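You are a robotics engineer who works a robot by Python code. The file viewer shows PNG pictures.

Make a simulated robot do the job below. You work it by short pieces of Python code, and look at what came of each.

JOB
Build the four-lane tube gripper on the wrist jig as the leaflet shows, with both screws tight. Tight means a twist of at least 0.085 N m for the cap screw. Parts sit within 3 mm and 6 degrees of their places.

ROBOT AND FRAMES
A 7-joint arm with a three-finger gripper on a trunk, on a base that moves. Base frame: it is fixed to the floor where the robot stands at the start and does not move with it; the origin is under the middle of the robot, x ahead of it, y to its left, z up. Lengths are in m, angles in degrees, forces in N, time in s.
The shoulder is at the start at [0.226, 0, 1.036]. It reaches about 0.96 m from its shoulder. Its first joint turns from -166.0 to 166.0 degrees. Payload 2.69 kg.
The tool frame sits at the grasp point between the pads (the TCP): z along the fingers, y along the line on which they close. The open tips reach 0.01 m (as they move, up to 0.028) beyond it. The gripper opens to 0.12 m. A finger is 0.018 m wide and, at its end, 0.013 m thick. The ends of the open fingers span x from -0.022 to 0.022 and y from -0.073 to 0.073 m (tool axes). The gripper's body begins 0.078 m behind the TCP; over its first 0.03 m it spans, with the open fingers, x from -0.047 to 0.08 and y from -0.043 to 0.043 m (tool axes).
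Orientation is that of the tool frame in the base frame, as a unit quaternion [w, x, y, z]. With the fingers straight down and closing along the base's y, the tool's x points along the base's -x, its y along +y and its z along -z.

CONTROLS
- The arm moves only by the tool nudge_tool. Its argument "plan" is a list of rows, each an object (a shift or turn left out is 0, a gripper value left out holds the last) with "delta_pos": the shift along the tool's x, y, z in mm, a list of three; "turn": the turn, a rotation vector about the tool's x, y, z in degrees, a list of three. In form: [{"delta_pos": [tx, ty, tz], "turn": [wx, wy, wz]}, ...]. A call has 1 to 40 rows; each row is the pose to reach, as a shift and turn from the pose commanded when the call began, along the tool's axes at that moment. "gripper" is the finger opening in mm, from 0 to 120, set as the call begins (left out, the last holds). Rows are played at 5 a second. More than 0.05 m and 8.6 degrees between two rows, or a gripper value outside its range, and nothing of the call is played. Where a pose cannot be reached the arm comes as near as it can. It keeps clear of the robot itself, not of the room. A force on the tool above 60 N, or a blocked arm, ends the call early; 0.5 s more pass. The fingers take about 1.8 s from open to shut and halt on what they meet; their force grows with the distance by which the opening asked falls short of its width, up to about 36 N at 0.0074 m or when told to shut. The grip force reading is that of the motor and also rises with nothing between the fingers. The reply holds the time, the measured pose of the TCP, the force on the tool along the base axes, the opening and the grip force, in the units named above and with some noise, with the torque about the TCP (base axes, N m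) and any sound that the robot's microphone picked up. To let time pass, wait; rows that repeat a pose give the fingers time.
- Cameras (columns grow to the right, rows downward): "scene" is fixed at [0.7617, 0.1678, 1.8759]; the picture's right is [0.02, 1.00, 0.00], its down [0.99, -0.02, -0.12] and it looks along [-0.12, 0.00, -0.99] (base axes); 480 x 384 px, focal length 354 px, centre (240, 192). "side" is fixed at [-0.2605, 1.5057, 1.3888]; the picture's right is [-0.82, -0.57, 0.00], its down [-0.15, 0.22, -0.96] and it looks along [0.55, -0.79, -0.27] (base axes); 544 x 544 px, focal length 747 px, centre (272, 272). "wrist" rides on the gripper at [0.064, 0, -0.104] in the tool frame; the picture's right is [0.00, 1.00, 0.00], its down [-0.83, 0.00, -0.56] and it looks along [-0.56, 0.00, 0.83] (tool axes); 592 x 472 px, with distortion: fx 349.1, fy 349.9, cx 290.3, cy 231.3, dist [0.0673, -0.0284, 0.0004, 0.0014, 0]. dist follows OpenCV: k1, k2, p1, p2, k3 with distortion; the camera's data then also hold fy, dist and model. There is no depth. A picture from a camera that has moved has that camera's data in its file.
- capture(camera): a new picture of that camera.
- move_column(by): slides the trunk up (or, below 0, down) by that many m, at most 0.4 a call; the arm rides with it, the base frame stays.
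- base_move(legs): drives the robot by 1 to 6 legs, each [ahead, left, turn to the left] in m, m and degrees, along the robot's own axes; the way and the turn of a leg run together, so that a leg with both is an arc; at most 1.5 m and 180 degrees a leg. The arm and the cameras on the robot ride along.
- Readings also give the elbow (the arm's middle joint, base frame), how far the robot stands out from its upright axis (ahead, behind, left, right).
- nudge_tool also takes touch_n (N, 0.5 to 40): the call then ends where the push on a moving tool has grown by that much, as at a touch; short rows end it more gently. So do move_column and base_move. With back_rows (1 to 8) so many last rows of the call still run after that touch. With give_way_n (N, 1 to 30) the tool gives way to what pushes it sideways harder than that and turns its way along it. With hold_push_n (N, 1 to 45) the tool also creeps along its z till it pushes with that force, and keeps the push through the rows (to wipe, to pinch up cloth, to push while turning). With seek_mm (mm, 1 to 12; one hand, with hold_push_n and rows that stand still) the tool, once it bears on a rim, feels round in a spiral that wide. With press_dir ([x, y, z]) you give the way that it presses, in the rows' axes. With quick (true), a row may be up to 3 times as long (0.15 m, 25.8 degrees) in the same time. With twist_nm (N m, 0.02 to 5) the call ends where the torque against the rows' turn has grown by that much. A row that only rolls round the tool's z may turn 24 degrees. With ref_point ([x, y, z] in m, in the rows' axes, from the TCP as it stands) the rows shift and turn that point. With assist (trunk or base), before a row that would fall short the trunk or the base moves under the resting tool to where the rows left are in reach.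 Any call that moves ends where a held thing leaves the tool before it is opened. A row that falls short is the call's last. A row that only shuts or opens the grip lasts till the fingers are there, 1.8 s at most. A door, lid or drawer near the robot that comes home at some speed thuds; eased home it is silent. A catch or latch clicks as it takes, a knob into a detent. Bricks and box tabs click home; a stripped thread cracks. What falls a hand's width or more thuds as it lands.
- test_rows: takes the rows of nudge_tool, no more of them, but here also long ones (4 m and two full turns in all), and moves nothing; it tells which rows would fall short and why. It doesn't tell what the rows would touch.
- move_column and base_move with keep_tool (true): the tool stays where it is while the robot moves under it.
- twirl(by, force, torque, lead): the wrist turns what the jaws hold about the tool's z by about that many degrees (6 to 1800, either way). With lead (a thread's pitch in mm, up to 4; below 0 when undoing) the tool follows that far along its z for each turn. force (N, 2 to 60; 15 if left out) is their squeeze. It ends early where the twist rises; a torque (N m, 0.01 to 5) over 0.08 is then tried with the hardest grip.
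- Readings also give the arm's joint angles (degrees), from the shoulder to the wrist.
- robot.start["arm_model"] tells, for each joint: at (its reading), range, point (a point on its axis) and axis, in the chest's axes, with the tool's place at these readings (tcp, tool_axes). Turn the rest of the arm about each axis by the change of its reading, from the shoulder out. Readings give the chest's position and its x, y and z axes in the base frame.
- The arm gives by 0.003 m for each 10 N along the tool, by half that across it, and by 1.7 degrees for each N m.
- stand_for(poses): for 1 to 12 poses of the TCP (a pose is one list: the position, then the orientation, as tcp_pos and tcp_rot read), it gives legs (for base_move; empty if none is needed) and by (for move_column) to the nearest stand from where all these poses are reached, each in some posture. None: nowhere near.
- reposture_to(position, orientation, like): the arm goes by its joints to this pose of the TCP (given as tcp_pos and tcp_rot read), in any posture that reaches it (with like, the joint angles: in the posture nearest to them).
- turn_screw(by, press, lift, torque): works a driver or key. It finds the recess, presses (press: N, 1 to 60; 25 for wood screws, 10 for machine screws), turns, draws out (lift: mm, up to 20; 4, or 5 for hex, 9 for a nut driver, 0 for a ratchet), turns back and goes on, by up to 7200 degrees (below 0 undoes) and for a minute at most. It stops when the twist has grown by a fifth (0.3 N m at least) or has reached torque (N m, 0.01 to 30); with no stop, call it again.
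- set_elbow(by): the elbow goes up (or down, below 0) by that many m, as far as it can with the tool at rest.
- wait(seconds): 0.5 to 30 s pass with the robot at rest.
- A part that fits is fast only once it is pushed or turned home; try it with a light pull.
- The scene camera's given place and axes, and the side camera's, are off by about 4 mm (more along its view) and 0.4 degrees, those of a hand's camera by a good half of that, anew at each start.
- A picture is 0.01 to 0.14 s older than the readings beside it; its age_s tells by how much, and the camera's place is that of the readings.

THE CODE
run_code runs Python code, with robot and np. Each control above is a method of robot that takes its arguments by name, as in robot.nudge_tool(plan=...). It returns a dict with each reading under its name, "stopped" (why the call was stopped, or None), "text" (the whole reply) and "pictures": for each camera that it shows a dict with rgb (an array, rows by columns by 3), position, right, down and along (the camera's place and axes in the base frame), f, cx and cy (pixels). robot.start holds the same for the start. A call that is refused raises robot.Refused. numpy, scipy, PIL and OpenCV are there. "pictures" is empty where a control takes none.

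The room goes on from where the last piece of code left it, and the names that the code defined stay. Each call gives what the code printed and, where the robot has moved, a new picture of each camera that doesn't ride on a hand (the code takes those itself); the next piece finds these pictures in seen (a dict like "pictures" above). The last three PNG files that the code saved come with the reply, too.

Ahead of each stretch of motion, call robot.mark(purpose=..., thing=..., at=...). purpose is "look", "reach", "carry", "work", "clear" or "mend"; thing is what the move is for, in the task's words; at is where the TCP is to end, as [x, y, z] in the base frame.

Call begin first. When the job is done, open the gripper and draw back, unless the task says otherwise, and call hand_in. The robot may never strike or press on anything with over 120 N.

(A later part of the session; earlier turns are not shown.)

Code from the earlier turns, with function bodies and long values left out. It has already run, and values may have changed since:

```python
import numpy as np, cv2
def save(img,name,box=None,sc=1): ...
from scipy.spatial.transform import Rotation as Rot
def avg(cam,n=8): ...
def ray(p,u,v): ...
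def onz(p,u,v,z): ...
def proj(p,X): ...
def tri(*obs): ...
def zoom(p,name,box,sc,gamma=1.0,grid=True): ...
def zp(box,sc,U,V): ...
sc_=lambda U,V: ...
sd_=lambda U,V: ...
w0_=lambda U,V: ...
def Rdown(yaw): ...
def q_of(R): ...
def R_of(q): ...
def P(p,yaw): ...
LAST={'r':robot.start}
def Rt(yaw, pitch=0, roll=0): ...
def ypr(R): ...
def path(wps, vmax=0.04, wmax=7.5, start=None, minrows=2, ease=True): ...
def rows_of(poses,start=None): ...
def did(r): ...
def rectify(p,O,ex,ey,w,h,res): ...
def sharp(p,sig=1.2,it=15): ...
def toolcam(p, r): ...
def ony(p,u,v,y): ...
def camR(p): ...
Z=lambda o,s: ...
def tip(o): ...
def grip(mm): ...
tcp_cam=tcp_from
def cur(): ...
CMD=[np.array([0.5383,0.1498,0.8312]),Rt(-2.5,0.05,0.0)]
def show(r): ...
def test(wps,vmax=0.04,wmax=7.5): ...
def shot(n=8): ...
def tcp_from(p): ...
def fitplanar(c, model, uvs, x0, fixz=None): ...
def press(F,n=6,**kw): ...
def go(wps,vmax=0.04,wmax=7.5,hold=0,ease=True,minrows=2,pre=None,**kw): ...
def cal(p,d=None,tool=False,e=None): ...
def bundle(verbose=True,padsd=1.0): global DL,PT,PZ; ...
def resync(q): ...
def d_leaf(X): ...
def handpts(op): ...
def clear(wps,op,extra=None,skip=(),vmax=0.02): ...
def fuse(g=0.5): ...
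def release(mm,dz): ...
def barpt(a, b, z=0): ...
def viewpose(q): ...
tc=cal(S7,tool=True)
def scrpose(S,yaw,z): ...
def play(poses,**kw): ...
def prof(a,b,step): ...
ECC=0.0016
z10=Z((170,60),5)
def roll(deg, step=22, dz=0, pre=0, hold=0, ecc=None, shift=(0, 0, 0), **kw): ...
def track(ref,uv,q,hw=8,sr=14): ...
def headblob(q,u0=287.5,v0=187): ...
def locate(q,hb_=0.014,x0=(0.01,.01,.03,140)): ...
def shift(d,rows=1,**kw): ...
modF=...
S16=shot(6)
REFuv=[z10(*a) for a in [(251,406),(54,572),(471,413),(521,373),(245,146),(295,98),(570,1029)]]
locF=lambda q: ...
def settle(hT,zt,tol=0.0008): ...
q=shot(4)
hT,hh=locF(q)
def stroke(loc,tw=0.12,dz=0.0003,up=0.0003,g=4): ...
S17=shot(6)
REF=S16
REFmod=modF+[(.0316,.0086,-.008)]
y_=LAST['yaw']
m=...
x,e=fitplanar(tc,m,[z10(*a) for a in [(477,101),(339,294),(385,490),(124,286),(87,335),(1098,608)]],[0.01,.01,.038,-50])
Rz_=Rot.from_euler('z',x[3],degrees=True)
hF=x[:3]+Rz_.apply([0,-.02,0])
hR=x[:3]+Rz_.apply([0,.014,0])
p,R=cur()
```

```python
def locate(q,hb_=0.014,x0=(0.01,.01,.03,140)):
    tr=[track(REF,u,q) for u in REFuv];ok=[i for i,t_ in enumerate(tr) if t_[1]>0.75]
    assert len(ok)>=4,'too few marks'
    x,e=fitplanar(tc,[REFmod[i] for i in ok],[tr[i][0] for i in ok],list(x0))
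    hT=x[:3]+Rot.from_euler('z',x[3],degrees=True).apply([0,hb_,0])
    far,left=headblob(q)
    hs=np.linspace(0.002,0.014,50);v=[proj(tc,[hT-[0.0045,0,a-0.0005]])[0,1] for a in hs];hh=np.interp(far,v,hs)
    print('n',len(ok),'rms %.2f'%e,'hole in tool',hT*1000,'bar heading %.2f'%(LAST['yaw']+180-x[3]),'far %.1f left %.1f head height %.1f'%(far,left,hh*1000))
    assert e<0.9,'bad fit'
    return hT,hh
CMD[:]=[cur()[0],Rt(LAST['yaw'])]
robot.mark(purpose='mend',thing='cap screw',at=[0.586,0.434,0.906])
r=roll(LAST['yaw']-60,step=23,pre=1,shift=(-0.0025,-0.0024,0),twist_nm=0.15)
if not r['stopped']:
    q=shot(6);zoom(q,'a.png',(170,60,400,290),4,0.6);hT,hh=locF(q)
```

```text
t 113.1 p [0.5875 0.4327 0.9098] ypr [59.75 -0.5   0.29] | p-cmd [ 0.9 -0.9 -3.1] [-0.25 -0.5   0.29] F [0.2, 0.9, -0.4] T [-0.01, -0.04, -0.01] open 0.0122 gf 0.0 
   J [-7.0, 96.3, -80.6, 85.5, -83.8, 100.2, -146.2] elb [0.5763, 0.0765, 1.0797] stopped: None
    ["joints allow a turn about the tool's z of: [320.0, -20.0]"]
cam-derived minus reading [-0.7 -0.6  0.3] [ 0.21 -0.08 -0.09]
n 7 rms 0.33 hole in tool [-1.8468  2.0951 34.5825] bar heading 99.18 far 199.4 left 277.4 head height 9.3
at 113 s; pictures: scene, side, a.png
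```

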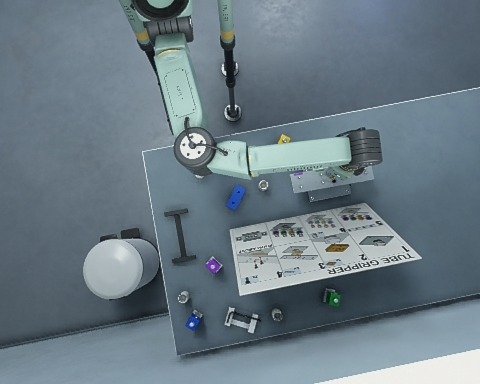

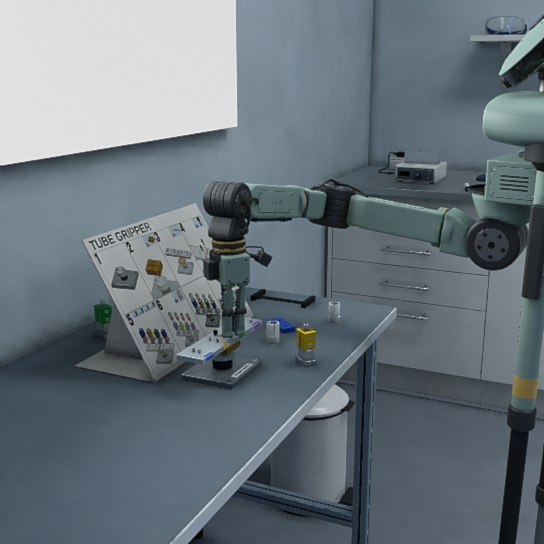

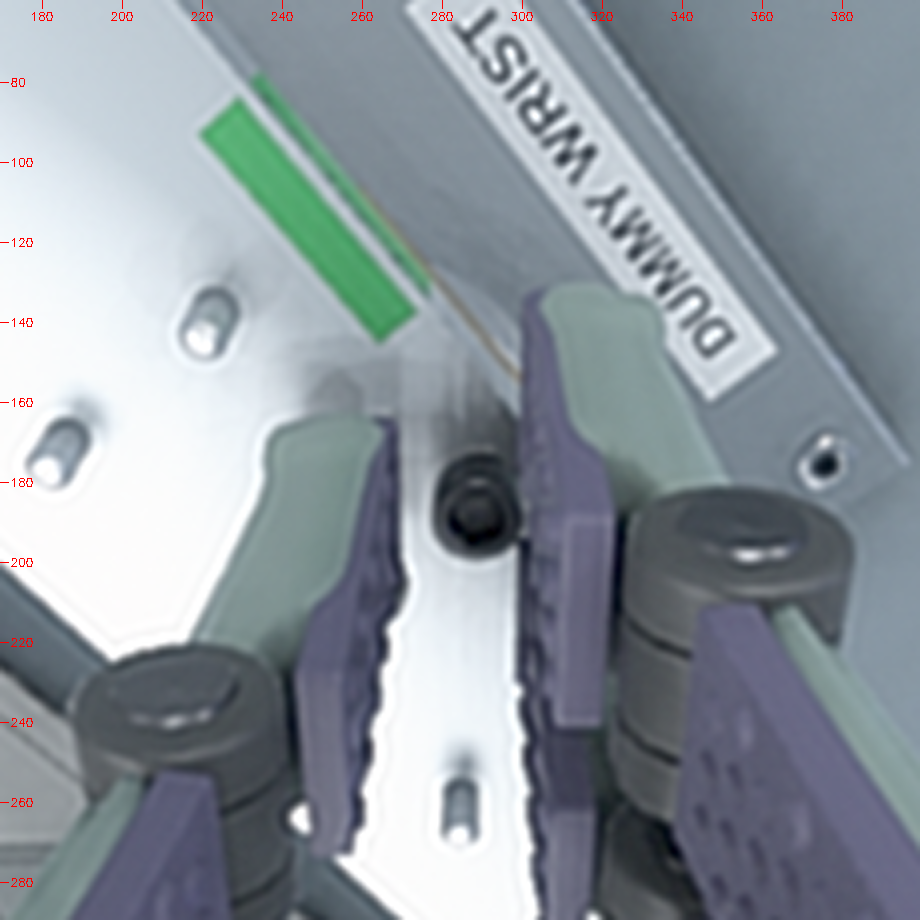

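```python
def settle(hT,zt,tol=0.0009):
    CMD[0][2]=0.8742+hT[2]
    d=hT-np.array([0,ECC,zt])
    Rm=Rot.from_matrix([cur()[1],tcp_cam(robot.capture(camera='wrist')['pictures']['wrist'])[1]]).mean().as_matrix()
    tv=Rot.from_matrix(Rm.T@Rt(ypr(Rm)[0])).as_rotvec(degrees=True)
    if np.abs(d).max()>tol:
        if np.linalg.norm(tv)<0.3: tv=np.zeros(3)
        r=robot.nudge_tool(plan=[{'delta_pos':[float(a) for a in d*1000],'turn':[float(a) for a in tv]}],ref_point=[0,0,float(hT[2])]);LAST['r']=r
        CMD[0]=CMD[0]+CMD[1]@d;did(r);return True
robot.mark(purpose='work',thing='cap screw',at=[0.586,0.434,0.904])
settle(hT,0.0312)
q=shot(4);hT,hh=locF(q)
for i in range(2):
    if np.abs(hT-[0,ECC,0.031]).max()>0.0016: print('off');break
    o=stroke(locF)
    if o is None: break
    hT,hh=o
zoom(shot(4),'a.png',(170,60,400,290),4,0.6)
```

```text
t 113.7 p [0.5895 0.4337 0.9067] ypr [59.75  0.06  0.1 ] | p-cmd [ 2.4 -1.7  1.3] [-0.25  0.06  0.1 ] F [-0.4, 0.2, -0.2] T [-0.07, 0.0, 0.04] open 0.0122 gf 0.3 
   J [-6.9, 96.1, -80.8, 85.8, -84.5, 99.5, -146.2] elb [0.5749, 0.078, 1.0763] stopped: None
    ["joints allow a turn about the tool's z of: [320.0, -20.0]"]
cam-derived minus reading [-1.3 -0.3 -0.1] [ 0.24  0.03 -0.08]
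n 7 rms 0.35 hole in tool [ 0.053   2.9089 31.531 ] bar heading 99.14 far 198.8 left 279.1 head height 9.2
t 118.9 p [0.5881 0.436  0.9053] ypr [109.63   0.03   0.16] | p-cmd [ 0.9 -0.8  0.2] [-0.37  0.03  0.16] F [-0.1, 0.3, -2.3] T [0.0, 0.08, 0.02] open 0.0067 gf 29.4 
   J [-6.7, 109.0, -95.3, 85.8, -70.6, 86.4, 161.5] elb [0.5606, 0.0736, 1.1481] stopped: None
    ["joints allow a turn about the tool's z of: [10.0, -330.0]"]
t 123.6 p [0.5882 0.4348 0.9052] ypr [59.33  0.31  0.09] | p-cmd [ 1.1 -0.6 -0.2] [-0.67  0.31  0.09] F [0.2, -0.3, 0.3] T [0.01, 0.02, -0.02] open 0.012 gf 0.2 
   J [-6.7, 96.1, -81.3, 86.2, -84.5, 98.8, -145.6] elb [0.5761, 0.0768, 1.077] stopped: None
    ["joints allow a turn about the tool's z of: [320.0, -20.0]"]
cam-derived minus reading [-1.1 -0.3  0.2] [ 0.24 -0.19  0.04]
n 7 rms 0.38 hole in tool [-0.0103  1.9837 30.7707] bar heading 99.09 far 199.1 left 277.0 head height 8.7
t 129.0 p [0.5893 0.4346 0.9035] ypr [109.63   0.09   0.07] | p-cmd [ 2.1 -2.2 -1.6] [-0.37  0.09  0.07] F [-0.2, -2.7, -0.4] T [-0.13, 0.1, -0.05] open 0.0064 gf 28.0 
   J [-6.6, 108.4, -94.6, 85.9, -71.2, 86.8, 161.5] elb [0.5634, 0.0733, 1.1467] stopped: None
    ["joints allow a turn about the tool's z of: [10.0, -330.0]"]
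t 133.7 p [0.5887 0.4343 0.9064] ypr [59.84  0.06  0.1 ] | p-cmd [ 1.6 -1.1  1. ] [-0.16  0.06  0.1 ] F [0.5, -0.3, 0.5] T [0.01, -0.02, -0.02] open 0.0119 gf 0.1 
   J [-6.9, 96.1, -80.7, 85.8, -84.5, 99.5, -146.0] elb [0.5771, 0.0798, 1.0808] stopped: None
    ["joints allow a turn about the tool's z of: [320.0, -20.0]"]
cam-derived minus reading [-0.9  1.  -0.4] [0.06 0.02 0.04]
n 7 rms 0.27 hole in tool [ 0.1729  2.4283 31.582 ] bar heading 99.08 far 196.9 left 278.2 head height 7.9
cam-derived minus reading [-0.9  1.  -0.4] [0.06 0.02 0.04]
at 134 s; pictures: scene, side, a.png
```

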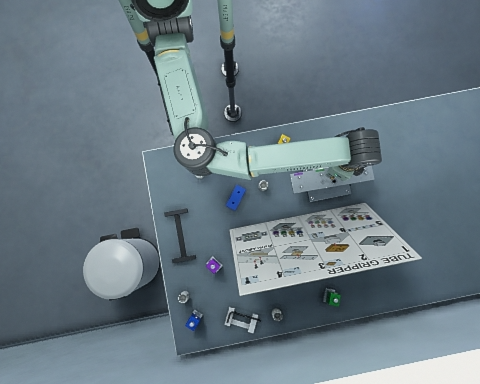

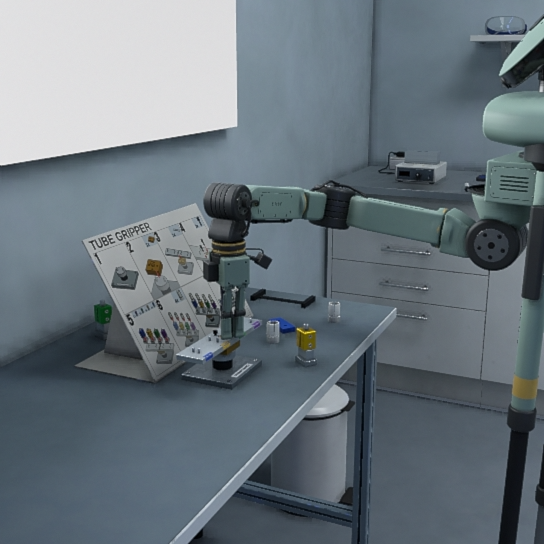

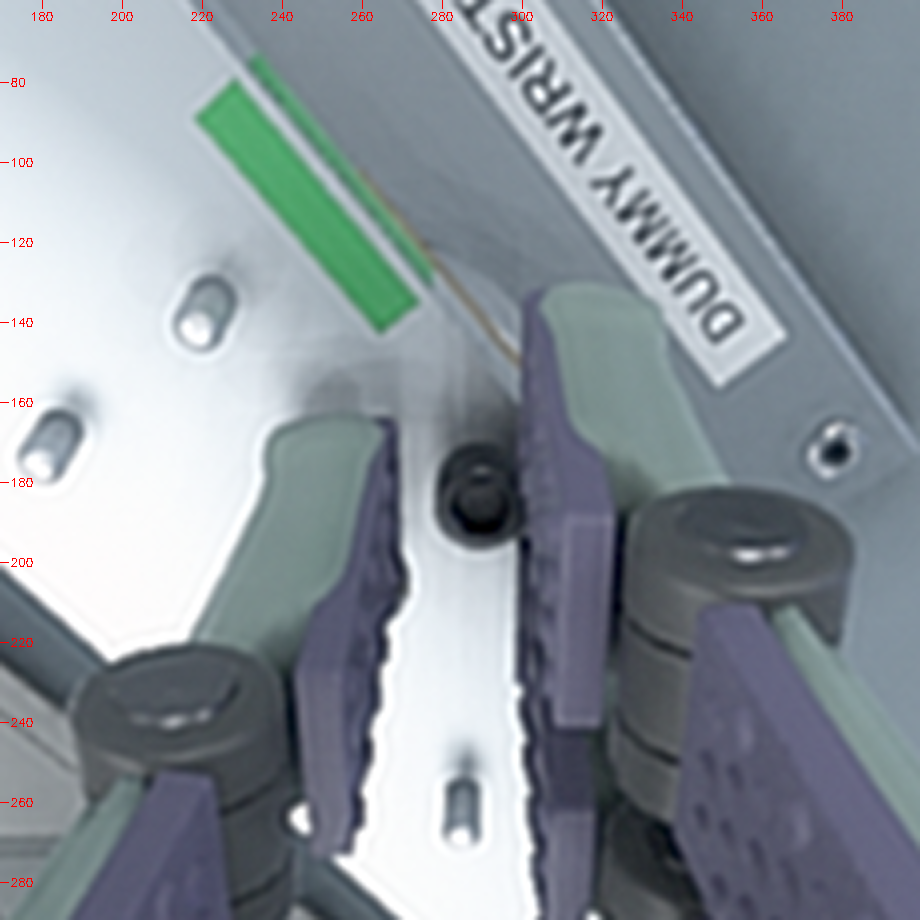

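```python
def stroke(loc,hT,zt,tw=0.12,g=4):
    dz=0.0005 if hT[2]>0.0297 else 0.0002
    r=roll(310,step=20,pre=3,gripper=g,twist_nm=tw,hold=1,dz=dz)
    if r['stopped'] or r['opening']<0.0045: return None
    d=hT-np.array([0,ECC,zt+dz]);d[:2]*=0.6;d[2]*=0.8
    d=Rot.from_euler('z',-310,degrees=True).apply(d)
    r=roll(-310,step=23,pre=2,shift=d,gripper=11.5,twist_nm=0.15)
    if r['stopped']: return None
    q=shot(4);LAST['q']=q;return loc(q)
def run(loc,n,hT,hh):
    for i in range(n):
        zt=float(np.clip(0.0228+hh-0.0007,0.0293,0.0312))
        if np.abs(hT[:2]-[0,ECC]).max()>0.0016 or hT[2]<0.0282 or hT[2]-hh>0.0248:
            settle(hT,zt);hT,hh=loc(shot(4))
        o=stroke(loc,hT,zt)
        if o is None: return None
        hT,hh=o
    return hT,hh
o=run(locF,3,hT,hh)
zoom(shot(4),'a.png',(170,60,400,290),4,0.6)
```

```text
t 138.3 p [0.5866 0.435  0.907 ] ypr [109.7  -0.    0. ] | p-cmd [-0.6 -1.8  2.1] [-0.3  0.   0. ] F [0.2, -1.7, 0.1] T [-0.01, -0.02, -0.01] open 0.0057 gf 6.5 
   J [-6.6, 108.0, -93.9, 85.8, -71.7, 87.5, 161.6] elb [0.5606, 0.0749, 1.1465] stopped: None
    ["joints allow a turn about the tool's z of: [10.0, -330.0]"]
t 142.4 p [0.5877 0.4337 0.9042] ypr [59.9   0.36 -0.07] | p-cmd [ 1.1 -1.9  0.2] [-0.1   0.36 -0.07] F [-0.2, 0.4, 0.6] T [-0.03, -0.03, 0.0] open 0.0121 gf 0.1 
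   J [-6.7, 96.0, -80.9, 86.4, -84.7, 99.1, -145.7] elb [0.5762, 0.0764, 1.0788] stopped: None
    ["joints allow a turn about the tool's z of: [320.0, -20.0]"]
cam-derived minus reading [ 0.1  1.8 -0.1] [ 0.06 -0.12  0.16]
n 7 rms 0.33 hole in tool [-0.4849  2.0005 30.1306] bar heading 99.14 far 199.0 left 277.1 head height 7.1
t 147.0 p [0.588  0.435  0.9047] ypr [109.38  -0.     0.  ] | p-cmd [ 1.2 -1.9  1.2] [-0.62  0.    0.  ] F [-0.8, -0.9, 3.5] T [0.07, -0.02, 0.0] open 0.0052 gf 33.5 
   J [-6.6, 107.5, -93.8, 85.8, -72.2, 87.7, 162.0] elb [0.5623, 0.0744, 1.1448] stopped: None
    ["joints allow a turn about the tool's z of: [10.0, -330.0]"]
t 151.1 p [0.5882 0.4344 0.9032] ypr [59.9   0.31  0.08] | p-cmd [ 1.6 -1.5 -0. ] [-0.1   0.31  0.08] F [0.3, -0.4, -0.2] T [0.01, 0.01, 0.0] open 0.012 gf 0.2 
   J [-6.9, 95.8, -80.8, 86.2, -85.0, 99.4, -145.9] elb [0.5765, 0.075, 1.076] stopped: None
    ["joints allow a turn about the tool's z of: [320.0, -20.0]"]
cam-derived minus reading [-1.2  0.2  1.1] [ 0.06 -0.09 -0.16]
n 7 rms 0.35 hole in tool [ 0.2155  2.4255 28.9722] bar heading 98.00 far 197.8 left 277.9 head height 6.1
t 155.3 p [0.5843 0.4368 0.9045] ypr [-125.74    0.05    0.36] | p-cmd [ 0.4 -0.9  0. ] [-0.    0.05  0.36] F [-1.0, -0.8, 0.3] T [0.04, -0.02, 0.1] open 0.0071 gf 26.5 
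   J [-6.7, 101.0, -86.8, 86.3, -79.4, 93.9, 39.4] elb [0.573, 0.0742, 1.1099] stopped: stopped in row 14: the torque grew by the amount asked; the commanded pose is now the measured one
    ["joints allow a turn about the tool's z of: [140.0, -210.0]", 'stopped in row 14: the torque grew by the amount asked; the commanded pose is now the measured one']
cam-derived minus reading [-0.9 -2.3 -0.3] [ 0.24 -0.12 -0.13]
at 155 s; pictures: scene, side, a.png
```

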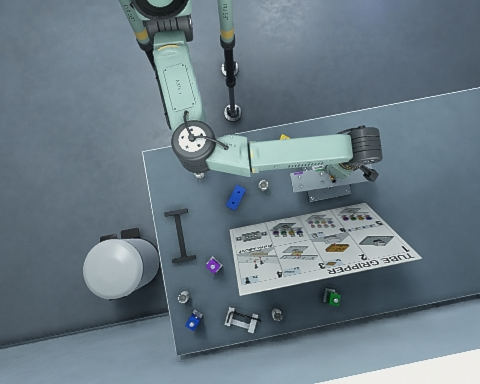

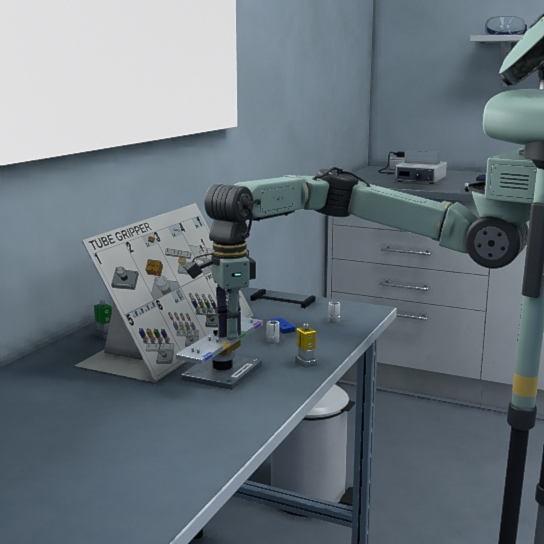

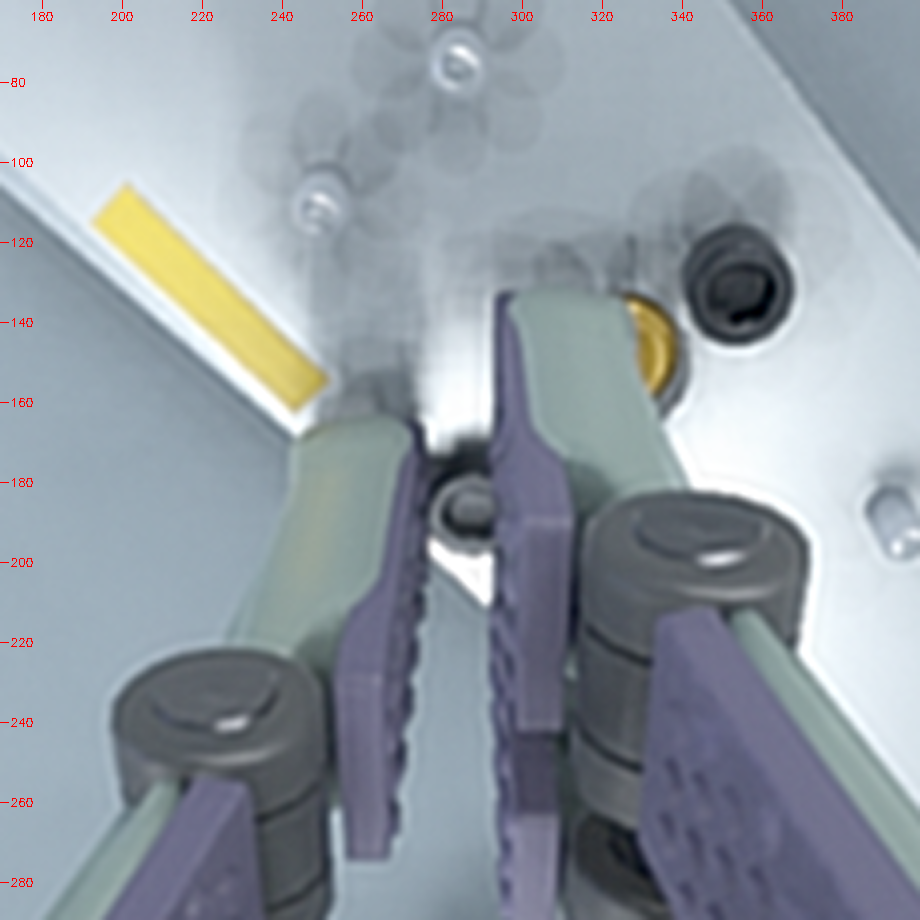

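```python
rs=[robot.wait(seconds=0.5) for i in range(3)];print([a['torque'] for a in rs]);did(rs[-1])
SD4=avg('side',10);zoom(SD4,'a.png',(165,300,275,385),12,0.7)
S18=shot(6);zoom(S18,'b.png',(0,0,592,472),2.4,0.7)
```

```text
[[0.05, 0.01, 0.07], [0.06, 0.0, 0.06], [0.03, -0.02, 0.11]]
t 156.8 p [0.5843 0.4368 0.9045] ypr [-125.74    0.      0.26] | p-cmd [ 0.4 -0.9  0. ] [0.   0.   0.26] F [-1.3, -0.9, 0.9] T [0.03, -0.02, 0.11] open 0.0071 gf 25.7 
   J [-6.7, 101.0, -86.8, 86.4, -79.4, 93.9, 39.4] elb [0.5736, 0.0781, 1.1084] stopped: None
    ['mean force: [-0.59, 0.06, 0.01]']
cam-derived minus reading [-0.8 -2.4 -0.3] [ 0.24 -0.07 -0.06]
at 157 s; pictures: scene, side, a.png, b.png
```

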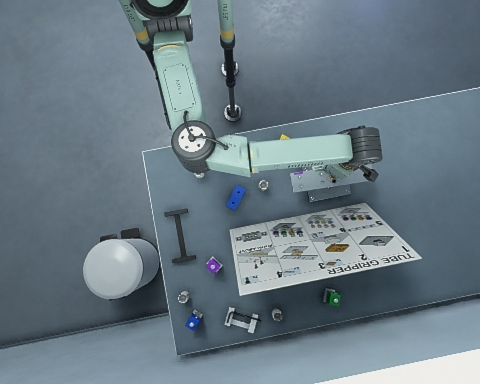

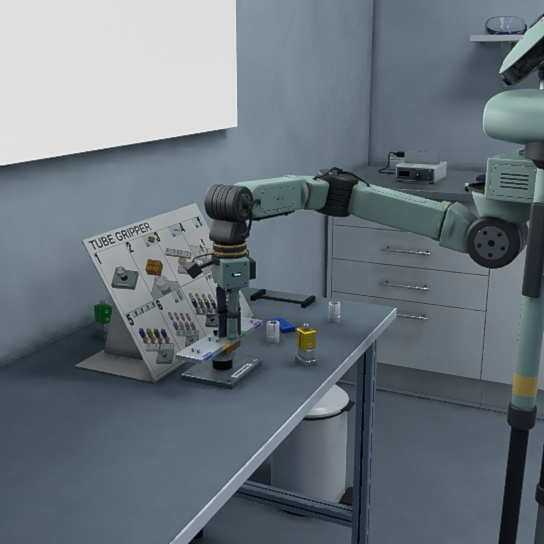

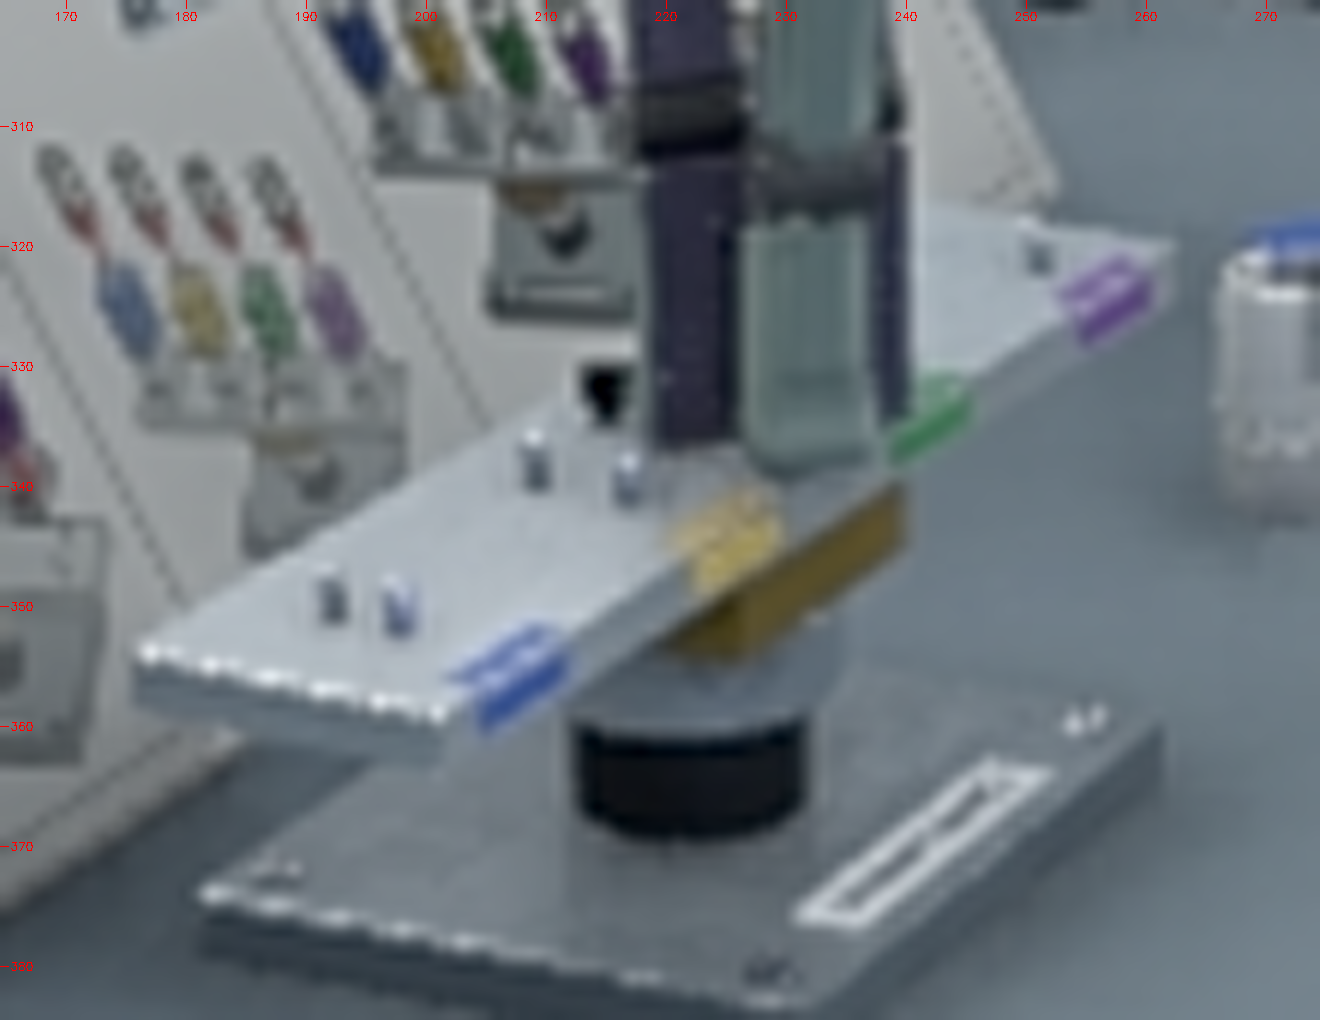

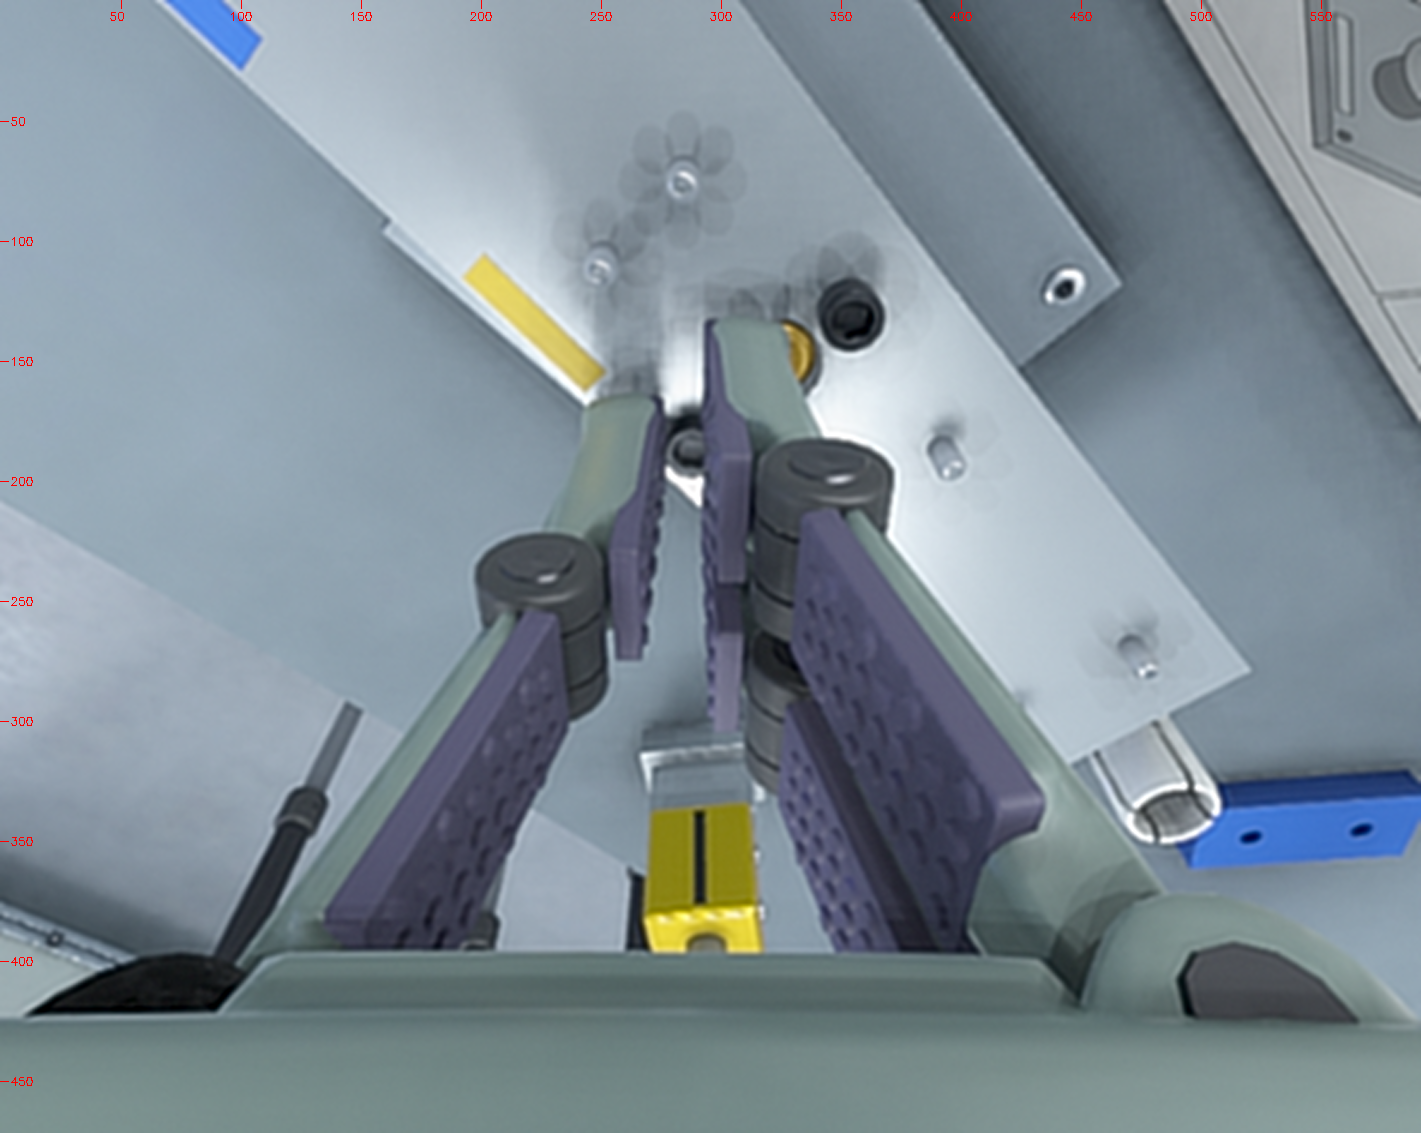

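```python
r=roll(36,step=3,twist_nm=0.11)
rs=[robot.wait(seconds=0.5) for i in range(2)];print([a['torque'] for a in rs])
q=shot(6);zoom(q,'a.png',(170,60,400,290),4,0.6)
zoom(avg('side',8),'b.png',(165,300,275,385),10,0.7)
```

```text
t 161.7 p [0.5864 0.4377 0.9055] ypr [-161.81   -0.06    0.36] | p-cmd [ 1.7 -0.6  1. ] [-0.07 -0.06  0.36] F [0.7, 0.3, -2.0] T [-0.01, 0.01, 0.18] open 0.0037 gf 23.1 
   J [-6.9, 103.0, -88.9, 85.7, -77.2, 92.4, 74.7] elb [0.569, 0.0756, 1.1201] stopped: None
    ["joints allow a turn about the tool's z of: [100.0, -240.0]"]
[[-0.04, 0.02, 0.1], [-0.04, 0.02, 0.05]]
cam-derived minus reading [-1.8 -0.6  0.5] [ 0.06  0.07 -0.05]
at 163 s; pictures: scene, side, a.png, b.png
```

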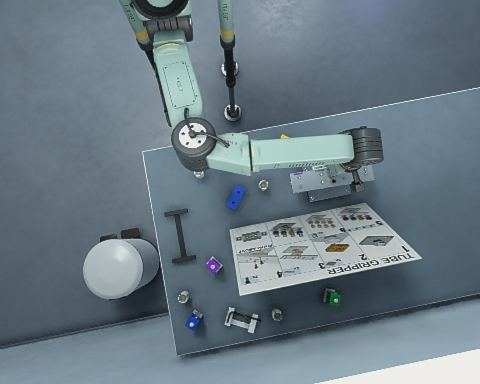

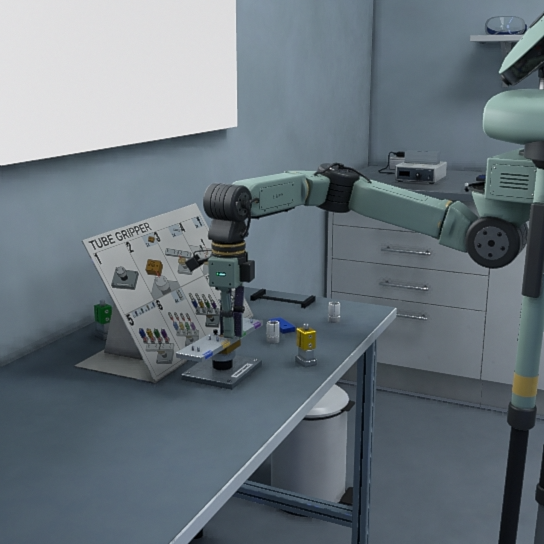

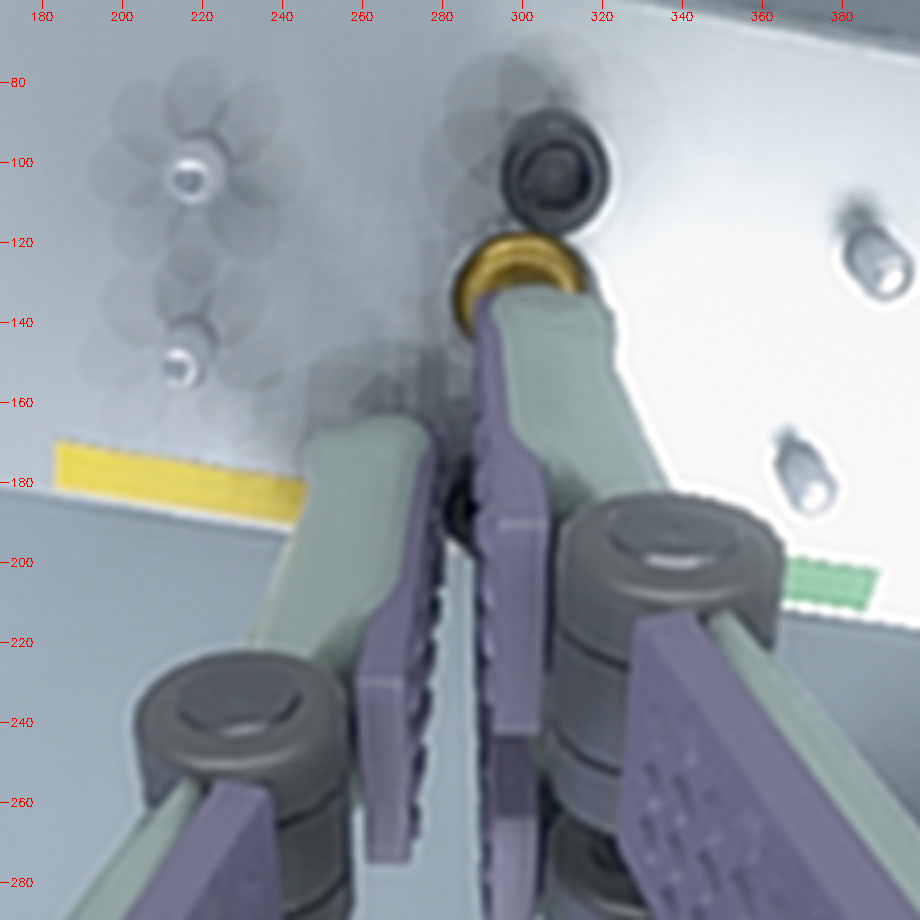

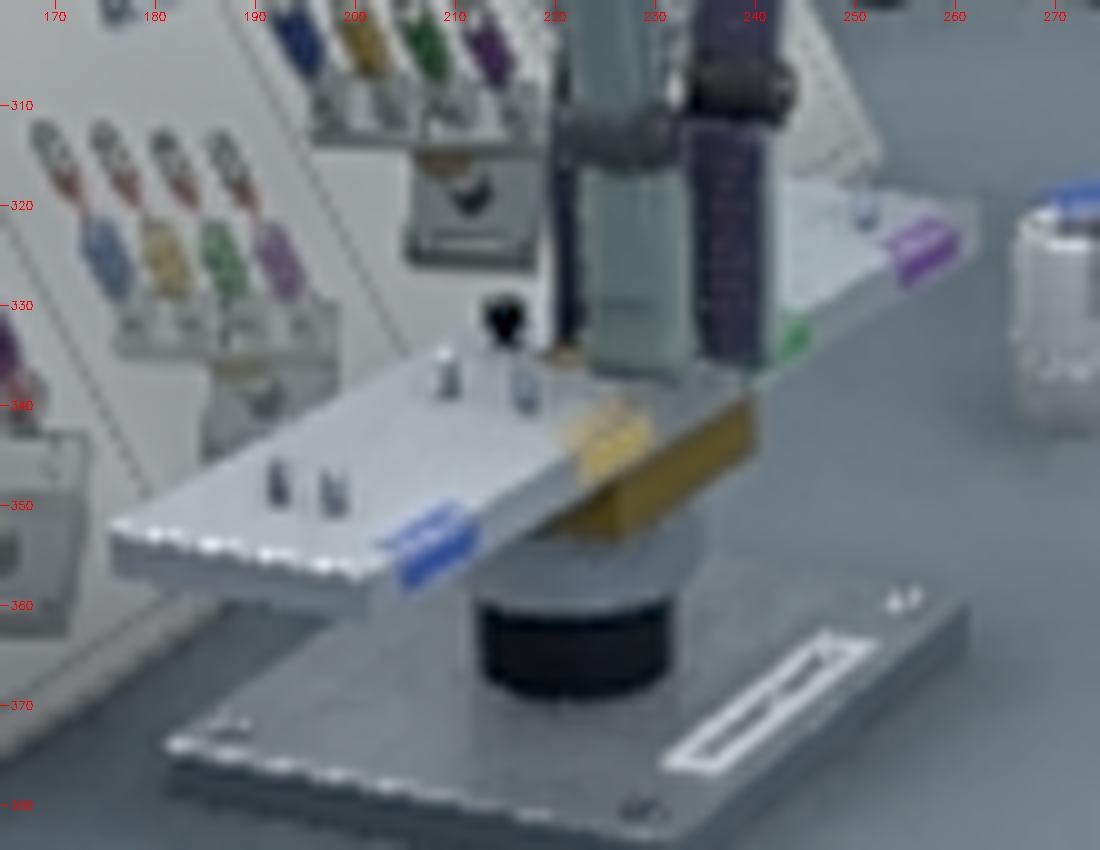

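```python
CMD[0]=cur()[0].copy()+[-0.0009,-0.0003,0.001]
robot.mark(purpose='clear',thing='cap screw',at=[0.586,0.436,0.92])
r=shift([0,0,0.0022],rows=1)
r=grip(14)
SD5=avg('side',8);zoom(SD5,'b.png',(165,300,275,385),10,0.7)
q=shot(6);zoom(q,'a.png',(170,60,400,290),5,0.6);S19=q
```

```text
t 163.3 p [0.586  0.4362 0.9054] ypr [-161.81    0.04    0.23] | p-cmd [ 0.5 -1.2  1.1] [-0.07  0.04  0.23] F [-0.7, 1.2, 0.5] T [0.01, -0.05, 0.09] open 0.0033 gf 23.5 
   J [-7.0, 103.0, -89.0, 85.8, -77.2, 92.3, 74.8] elb [0.5695, 0.0773, 1.1195] stopped: None
    ["joints allow a turn about the tool's z of: [100.0, -240.0]"]
t 164.0 p [0.5841 0.4395 0.9057] ypr [-161.58   -0.09    0.13] | p-cmd [-1.4  2.1  1.4] [ 0.16 -0.09  0.13] F [-2.5, 5.6, 0.4] T [0.0, -0.01, 0.09] open 0.0132 gf 0.1 
   J [-7.1, 103.0, -88.9, 85.7, -77.3, 92.1, 74.7] elb [0.5722, 0.0788, 1.1174] stopped: None
    ['mean force: [-1.28, 4.05, 0.49]', "joints allow a turn about the tool's z of: [100.0, -240.0]"]
cam-derived minus reading [-0.6 -0.6  0.1] [ 0.22 -0.08 -0.03]
at 164 s; pictures: scene, side, b.png, a.png
```

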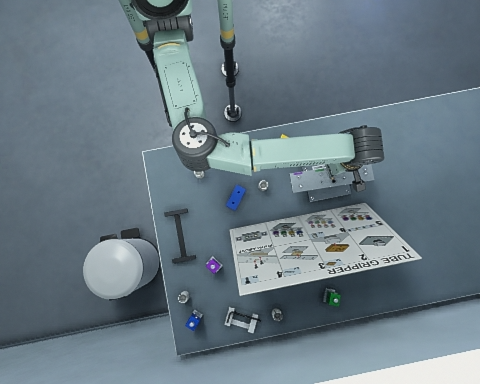

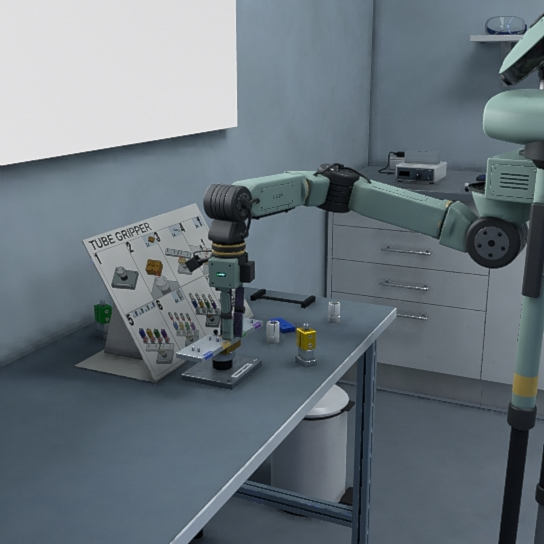

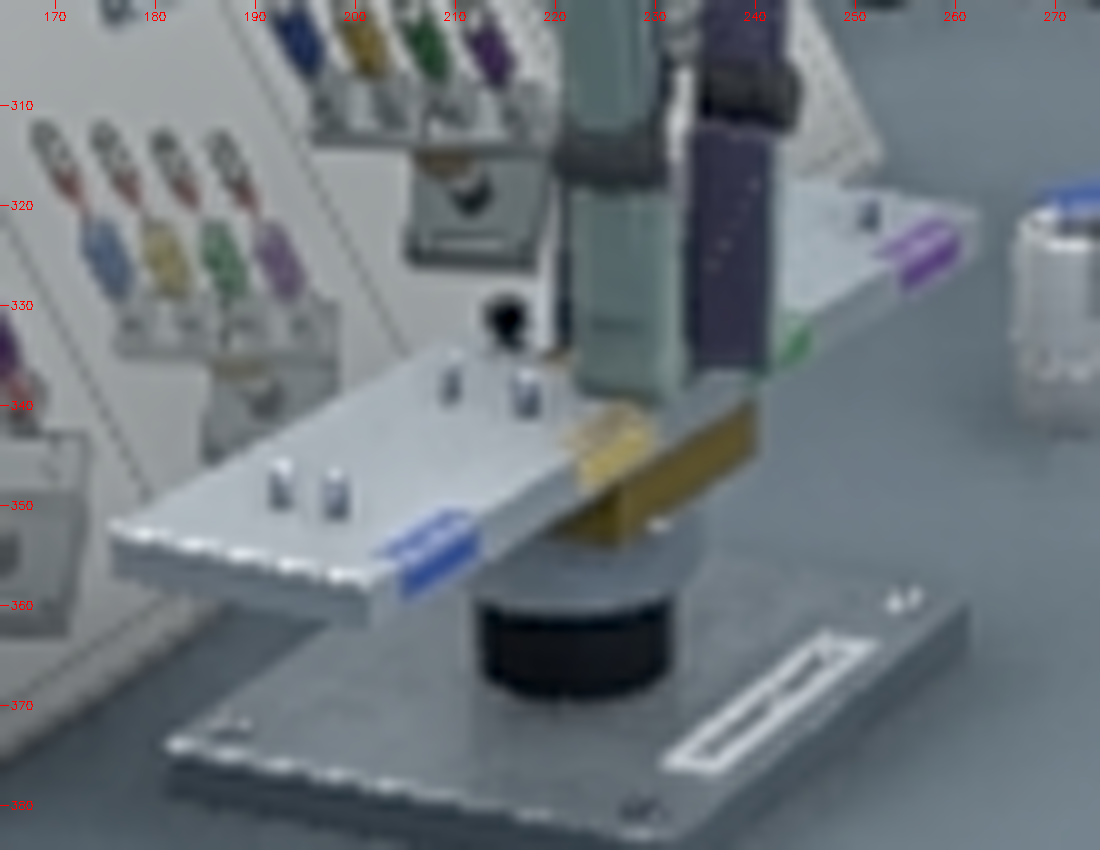

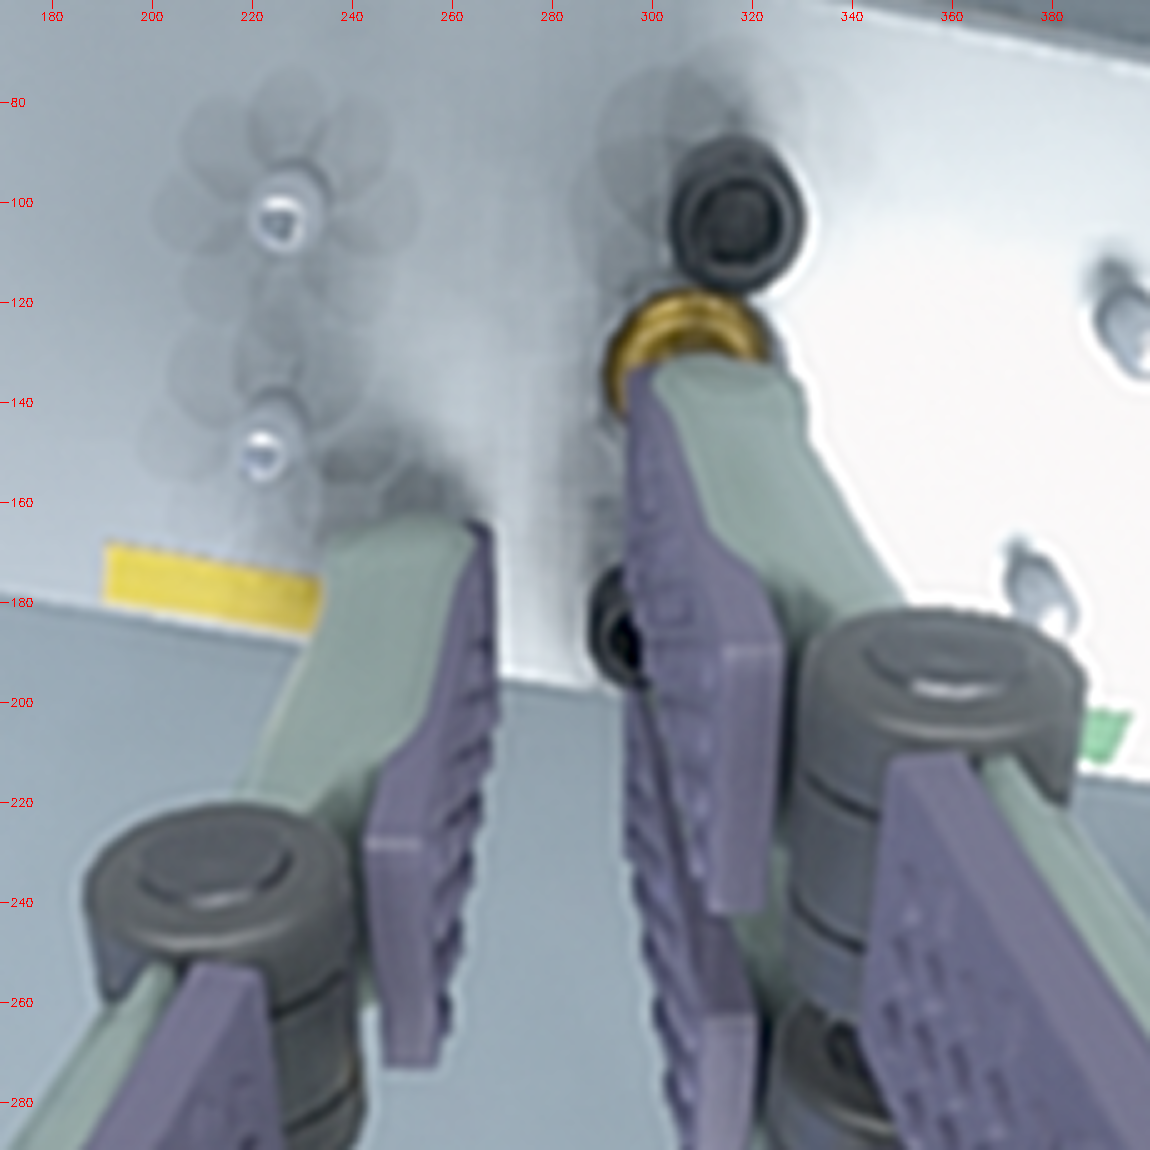

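```python
robot.mark(purpose='mend',thing='cap screw',at=[0.586,0.437,0.904])
r=roll(40,step=5,twist_nm=0.3,hold=2)
q=shot(6);zoom(q,'a.png',(170,60,400,290),5,0.6);S20=q
zoom(avg('side',8),'b.png',(165,300,275,385),10,0.7)
```

```text
t 166.2 p [0.5876 0.4381 0.9049] ypr [158.68   0.13  -0.09] | p-cmd [1.  0.7 0.6] [ 0.43  0.13 -0.09] F [0.7, 1.9, 2.4] T [0.1, 0.11, 0.13] open 0.0139 gf 0.1 
   J [-6.9, 105.2, -91.5, 85.4, -74.6, 89.7, 113.5] elb [0.5661, 0.0791, 1.1325] stopped: None
    ['mean force: [0.63, 2.39, 2.59]', "joints allow a turn about the tool's z of: [60.0, -280.0]"]
cam-derived minus reading [-2.7 -0.2 -0.5] [ 0.05 -0.01  0.07]
at 166 s; pictures: scene, side, a.png, b.png
```

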